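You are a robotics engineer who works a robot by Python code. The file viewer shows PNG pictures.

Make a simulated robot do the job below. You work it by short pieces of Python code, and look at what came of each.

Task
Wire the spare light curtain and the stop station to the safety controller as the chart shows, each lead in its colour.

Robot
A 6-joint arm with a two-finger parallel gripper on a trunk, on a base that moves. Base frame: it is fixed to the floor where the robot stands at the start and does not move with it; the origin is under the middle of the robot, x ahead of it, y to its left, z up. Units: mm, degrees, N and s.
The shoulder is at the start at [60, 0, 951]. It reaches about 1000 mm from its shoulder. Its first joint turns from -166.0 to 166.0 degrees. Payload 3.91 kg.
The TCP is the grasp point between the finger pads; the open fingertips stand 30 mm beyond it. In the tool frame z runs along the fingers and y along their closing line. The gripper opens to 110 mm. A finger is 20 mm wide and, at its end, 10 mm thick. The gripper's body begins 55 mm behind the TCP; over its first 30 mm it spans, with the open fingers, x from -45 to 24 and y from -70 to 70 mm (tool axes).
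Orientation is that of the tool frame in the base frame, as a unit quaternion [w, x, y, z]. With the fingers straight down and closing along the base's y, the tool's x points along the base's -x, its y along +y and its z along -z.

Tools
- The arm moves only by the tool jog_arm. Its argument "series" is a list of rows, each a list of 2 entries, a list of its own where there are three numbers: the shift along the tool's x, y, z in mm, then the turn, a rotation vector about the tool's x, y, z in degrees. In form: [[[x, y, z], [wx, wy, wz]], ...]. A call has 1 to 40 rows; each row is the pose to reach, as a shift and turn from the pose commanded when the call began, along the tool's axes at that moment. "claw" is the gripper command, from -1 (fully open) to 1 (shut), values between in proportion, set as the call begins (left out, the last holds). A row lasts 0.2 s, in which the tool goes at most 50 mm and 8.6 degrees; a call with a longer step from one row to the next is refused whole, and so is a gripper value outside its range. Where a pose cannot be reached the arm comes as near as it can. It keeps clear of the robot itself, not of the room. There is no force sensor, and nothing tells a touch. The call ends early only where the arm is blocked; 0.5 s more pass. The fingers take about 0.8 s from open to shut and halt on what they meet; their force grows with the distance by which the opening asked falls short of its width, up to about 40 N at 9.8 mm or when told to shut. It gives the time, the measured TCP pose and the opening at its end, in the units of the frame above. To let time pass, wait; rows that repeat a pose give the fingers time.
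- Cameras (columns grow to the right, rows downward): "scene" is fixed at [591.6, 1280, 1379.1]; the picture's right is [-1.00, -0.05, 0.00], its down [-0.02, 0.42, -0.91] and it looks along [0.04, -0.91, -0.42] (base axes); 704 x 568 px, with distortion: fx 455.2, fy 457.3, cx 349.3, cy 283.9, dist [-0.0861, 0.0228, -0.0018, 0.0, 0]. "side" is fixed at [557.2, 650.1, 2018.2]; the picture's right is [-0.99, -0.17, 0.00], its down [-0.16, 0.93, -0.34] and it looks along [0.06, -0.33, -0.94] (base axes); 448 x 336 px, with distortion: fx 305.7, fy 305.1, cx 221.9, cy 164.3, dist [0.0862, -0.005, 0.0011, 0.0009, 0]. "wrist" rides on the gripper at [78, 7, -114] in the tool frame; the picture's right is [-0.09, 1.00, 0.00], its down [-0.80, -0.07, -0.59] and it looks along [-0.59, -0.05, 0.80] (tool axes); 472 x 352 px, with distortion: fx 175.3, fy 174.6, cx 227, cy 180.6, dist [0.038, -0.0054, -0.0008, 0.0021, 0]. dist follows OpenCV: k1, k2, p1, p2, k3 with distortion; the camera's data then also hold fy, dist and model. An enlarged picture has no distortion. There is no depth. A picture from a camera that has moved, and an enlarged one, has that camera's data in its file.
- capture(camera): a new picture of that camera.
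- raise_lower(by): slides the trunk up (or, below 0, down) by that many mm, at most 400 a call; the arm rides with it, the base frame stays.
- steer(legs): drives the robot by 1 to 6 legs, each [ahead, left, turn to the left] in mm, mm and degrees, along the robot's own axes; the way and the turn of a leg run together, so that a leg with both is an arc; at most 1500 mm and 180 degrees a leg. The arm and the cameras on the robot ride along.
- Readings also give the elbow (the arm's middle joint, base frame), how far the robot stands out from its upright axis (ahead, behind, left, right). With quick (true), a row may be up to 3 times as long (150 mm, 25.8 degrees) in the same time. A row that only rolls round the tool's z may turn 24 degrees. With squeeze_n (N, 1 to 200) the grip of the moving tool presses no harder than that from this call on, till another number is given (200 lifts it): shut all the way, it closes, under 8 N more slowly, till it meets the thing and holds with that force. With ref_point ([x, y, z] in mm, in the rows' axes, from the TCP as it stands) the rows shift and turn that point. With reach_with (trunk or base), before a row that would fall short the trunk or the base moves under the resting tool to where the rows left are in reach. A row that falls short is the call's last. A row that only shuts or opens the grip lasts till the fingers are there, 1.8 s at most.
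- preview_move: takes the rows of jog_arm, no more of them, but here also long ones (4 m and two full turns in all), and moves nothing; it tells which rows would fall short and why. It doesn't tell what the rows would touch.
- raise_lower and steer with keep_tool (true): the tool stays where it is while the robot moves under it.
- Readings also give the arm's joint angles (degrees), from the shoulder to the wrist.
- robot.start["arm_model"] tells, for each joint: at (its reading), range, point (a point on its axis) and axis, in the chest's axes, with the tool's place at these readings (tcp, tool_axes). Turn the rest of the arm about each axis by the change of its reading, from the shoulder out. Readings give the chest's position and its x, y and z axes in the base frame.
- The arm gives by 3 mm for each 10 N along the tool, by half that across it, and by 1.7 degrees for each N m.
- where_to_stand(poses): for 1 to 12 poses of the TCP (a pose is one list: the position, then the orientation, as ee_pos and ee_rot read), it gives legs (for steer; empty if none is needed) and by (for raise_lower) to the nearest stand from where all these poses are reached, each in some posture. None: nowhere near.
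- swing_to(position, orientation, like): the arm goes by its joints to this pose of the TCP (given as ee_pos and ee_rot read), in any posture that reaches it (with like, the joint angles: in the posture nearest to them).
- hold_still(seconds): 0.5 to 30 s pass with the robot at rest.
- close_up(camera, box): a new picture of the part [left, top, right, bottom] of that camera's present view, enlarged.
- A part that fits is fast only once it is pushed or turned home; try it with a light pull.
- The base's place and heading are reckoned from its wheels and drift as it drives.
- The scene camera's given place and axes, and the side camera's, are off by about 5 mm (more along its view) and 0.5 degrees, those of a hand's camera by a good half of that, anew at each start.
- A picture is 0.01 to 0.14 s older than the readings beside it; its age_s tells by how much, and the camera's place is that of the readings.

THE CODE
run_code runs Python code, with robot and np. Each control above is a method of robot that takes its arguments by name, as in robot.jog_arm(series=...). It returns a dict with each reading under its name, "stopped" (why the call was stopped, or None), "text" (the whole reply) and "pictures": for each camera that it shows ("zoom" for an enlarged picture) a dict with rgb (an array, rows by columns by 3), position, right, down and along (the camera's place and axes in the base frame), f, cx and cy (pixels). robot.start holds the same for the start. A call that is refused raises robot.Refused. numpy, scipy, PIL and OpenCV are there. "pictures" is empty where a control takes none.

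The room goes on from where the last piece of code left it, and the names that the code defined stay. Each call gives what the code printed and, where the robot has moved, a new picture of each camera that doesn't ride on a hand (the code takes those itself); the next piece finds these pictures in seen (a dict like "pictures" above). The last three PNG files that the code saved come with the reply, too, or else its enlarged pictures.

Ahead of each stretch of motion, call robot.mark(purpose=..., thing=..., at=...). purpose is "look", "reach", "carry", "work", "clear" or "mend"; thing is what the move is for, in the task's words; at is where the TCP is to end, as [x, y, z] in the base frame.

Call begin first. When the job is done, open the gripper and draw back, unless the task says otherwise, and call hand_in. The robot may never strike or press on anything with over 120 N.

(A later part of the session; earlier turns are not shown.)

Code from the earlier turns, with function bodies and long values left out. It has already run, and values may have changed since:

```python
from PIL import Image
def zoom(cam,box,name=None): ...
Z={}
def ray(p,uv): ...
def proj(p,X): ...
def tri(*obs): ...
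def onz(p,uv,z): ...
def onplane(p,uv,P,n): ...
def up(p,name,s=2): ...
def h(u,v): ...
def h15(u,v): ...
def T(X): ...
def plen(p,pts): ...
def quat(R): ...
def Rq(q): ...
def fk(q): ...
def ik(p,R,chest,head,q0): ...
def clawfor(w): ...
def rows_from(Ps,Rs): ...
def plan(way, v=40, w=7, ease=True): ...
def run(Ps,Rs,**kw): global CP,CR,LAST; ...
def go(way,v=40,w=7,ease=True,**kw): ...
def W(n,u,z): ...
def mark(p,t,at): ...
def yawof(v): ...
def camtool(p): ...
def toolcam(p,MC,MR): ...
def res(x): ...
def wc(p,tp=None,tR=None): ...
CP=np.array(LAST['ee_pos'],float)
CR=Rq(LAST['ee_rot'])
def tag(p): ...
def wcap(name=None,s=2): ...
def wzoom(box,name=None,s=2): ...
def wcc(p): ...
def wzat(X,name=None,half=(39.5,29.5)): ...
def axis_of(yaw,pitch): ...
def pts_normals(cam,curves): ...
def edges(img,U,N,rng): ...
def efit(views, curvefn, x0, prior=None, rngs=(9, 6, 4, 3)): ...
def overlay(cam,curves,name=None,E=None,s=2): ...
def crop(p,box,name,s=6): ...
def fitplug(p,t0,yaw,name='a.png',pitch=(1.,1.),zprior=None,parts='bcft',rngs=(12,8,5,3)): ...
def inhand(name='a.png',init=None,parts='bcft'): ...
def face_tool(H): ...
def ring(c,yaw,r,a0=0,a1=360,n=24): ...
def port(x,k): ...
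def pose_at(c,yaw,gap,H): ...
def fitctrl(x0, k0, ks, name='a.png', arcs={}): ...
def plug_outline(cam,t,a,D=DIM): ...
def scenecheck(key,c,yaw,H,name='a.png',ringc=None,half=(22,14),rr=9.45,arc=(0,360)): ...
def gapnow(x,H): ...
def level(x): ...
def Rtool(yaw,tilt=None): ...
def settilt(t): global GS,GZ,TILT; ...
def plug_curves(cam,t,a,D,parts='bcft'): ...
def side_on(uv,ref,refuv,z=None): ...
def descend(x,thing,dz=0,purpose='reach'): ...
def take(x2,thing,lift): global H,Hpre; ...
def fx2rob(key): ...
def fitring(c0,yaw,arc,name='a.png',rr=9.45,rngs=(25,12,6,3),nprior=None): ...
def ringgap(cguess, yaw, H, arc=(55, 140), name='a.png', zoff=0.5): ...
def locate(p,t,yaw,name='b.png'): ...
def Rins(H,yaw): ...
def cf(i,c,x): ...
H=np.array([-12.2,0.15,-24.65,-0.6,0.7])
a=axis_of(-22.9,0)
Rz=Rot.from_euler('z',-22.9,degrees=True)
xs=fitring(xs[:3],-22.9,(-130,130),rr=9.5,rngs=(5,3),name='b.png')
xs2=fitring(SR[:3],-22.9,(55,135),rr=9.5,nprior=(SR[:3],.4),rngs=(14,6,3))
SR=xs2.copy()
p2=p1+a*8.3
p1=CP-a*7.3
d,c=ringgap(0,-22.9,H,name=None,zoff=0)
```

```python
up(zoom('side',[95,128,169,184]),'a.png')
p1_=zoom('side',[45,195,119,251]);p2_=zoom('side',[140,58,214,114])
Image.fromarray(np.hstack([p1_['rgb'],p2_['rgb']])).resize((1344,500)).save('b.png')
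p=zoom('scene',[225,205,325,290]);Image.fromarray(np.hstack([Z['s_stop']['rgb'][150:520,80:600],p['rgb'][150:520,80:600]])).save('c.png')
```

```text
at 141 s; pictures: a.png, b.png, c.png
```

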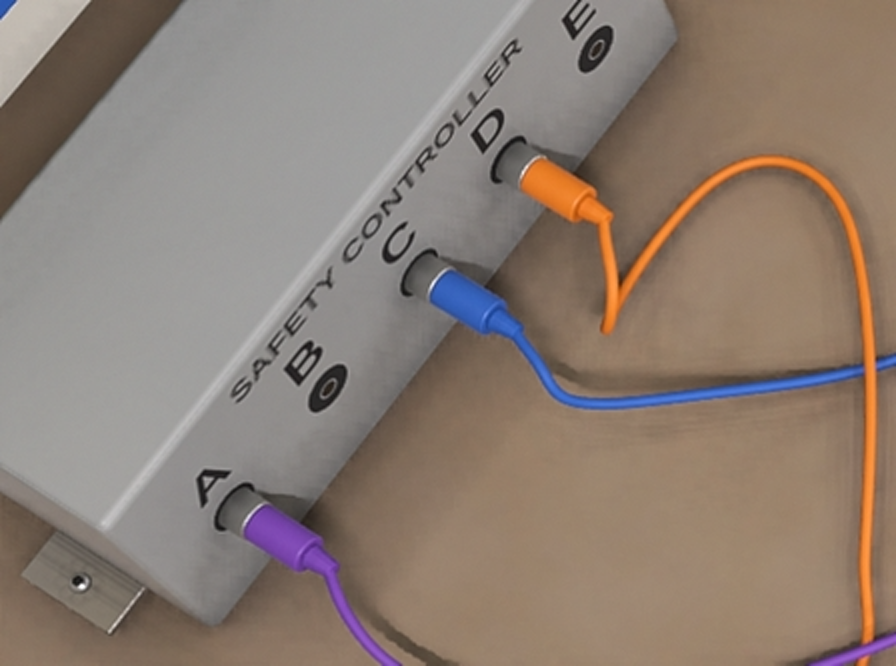

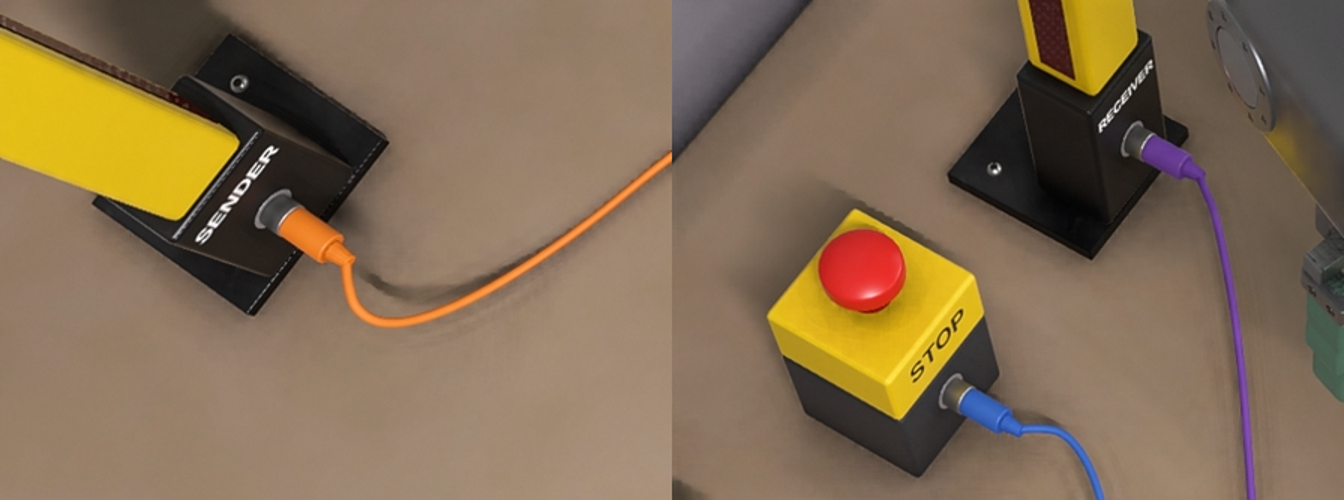

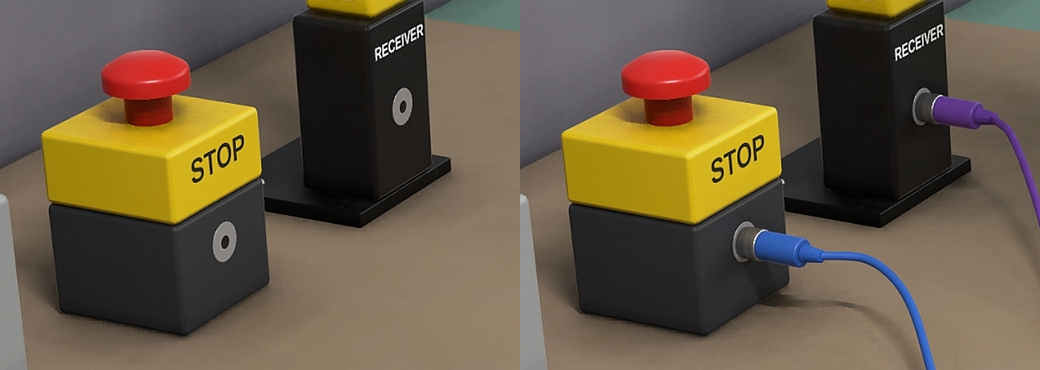

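Request:
hand_in()

```text
Handed in.
```

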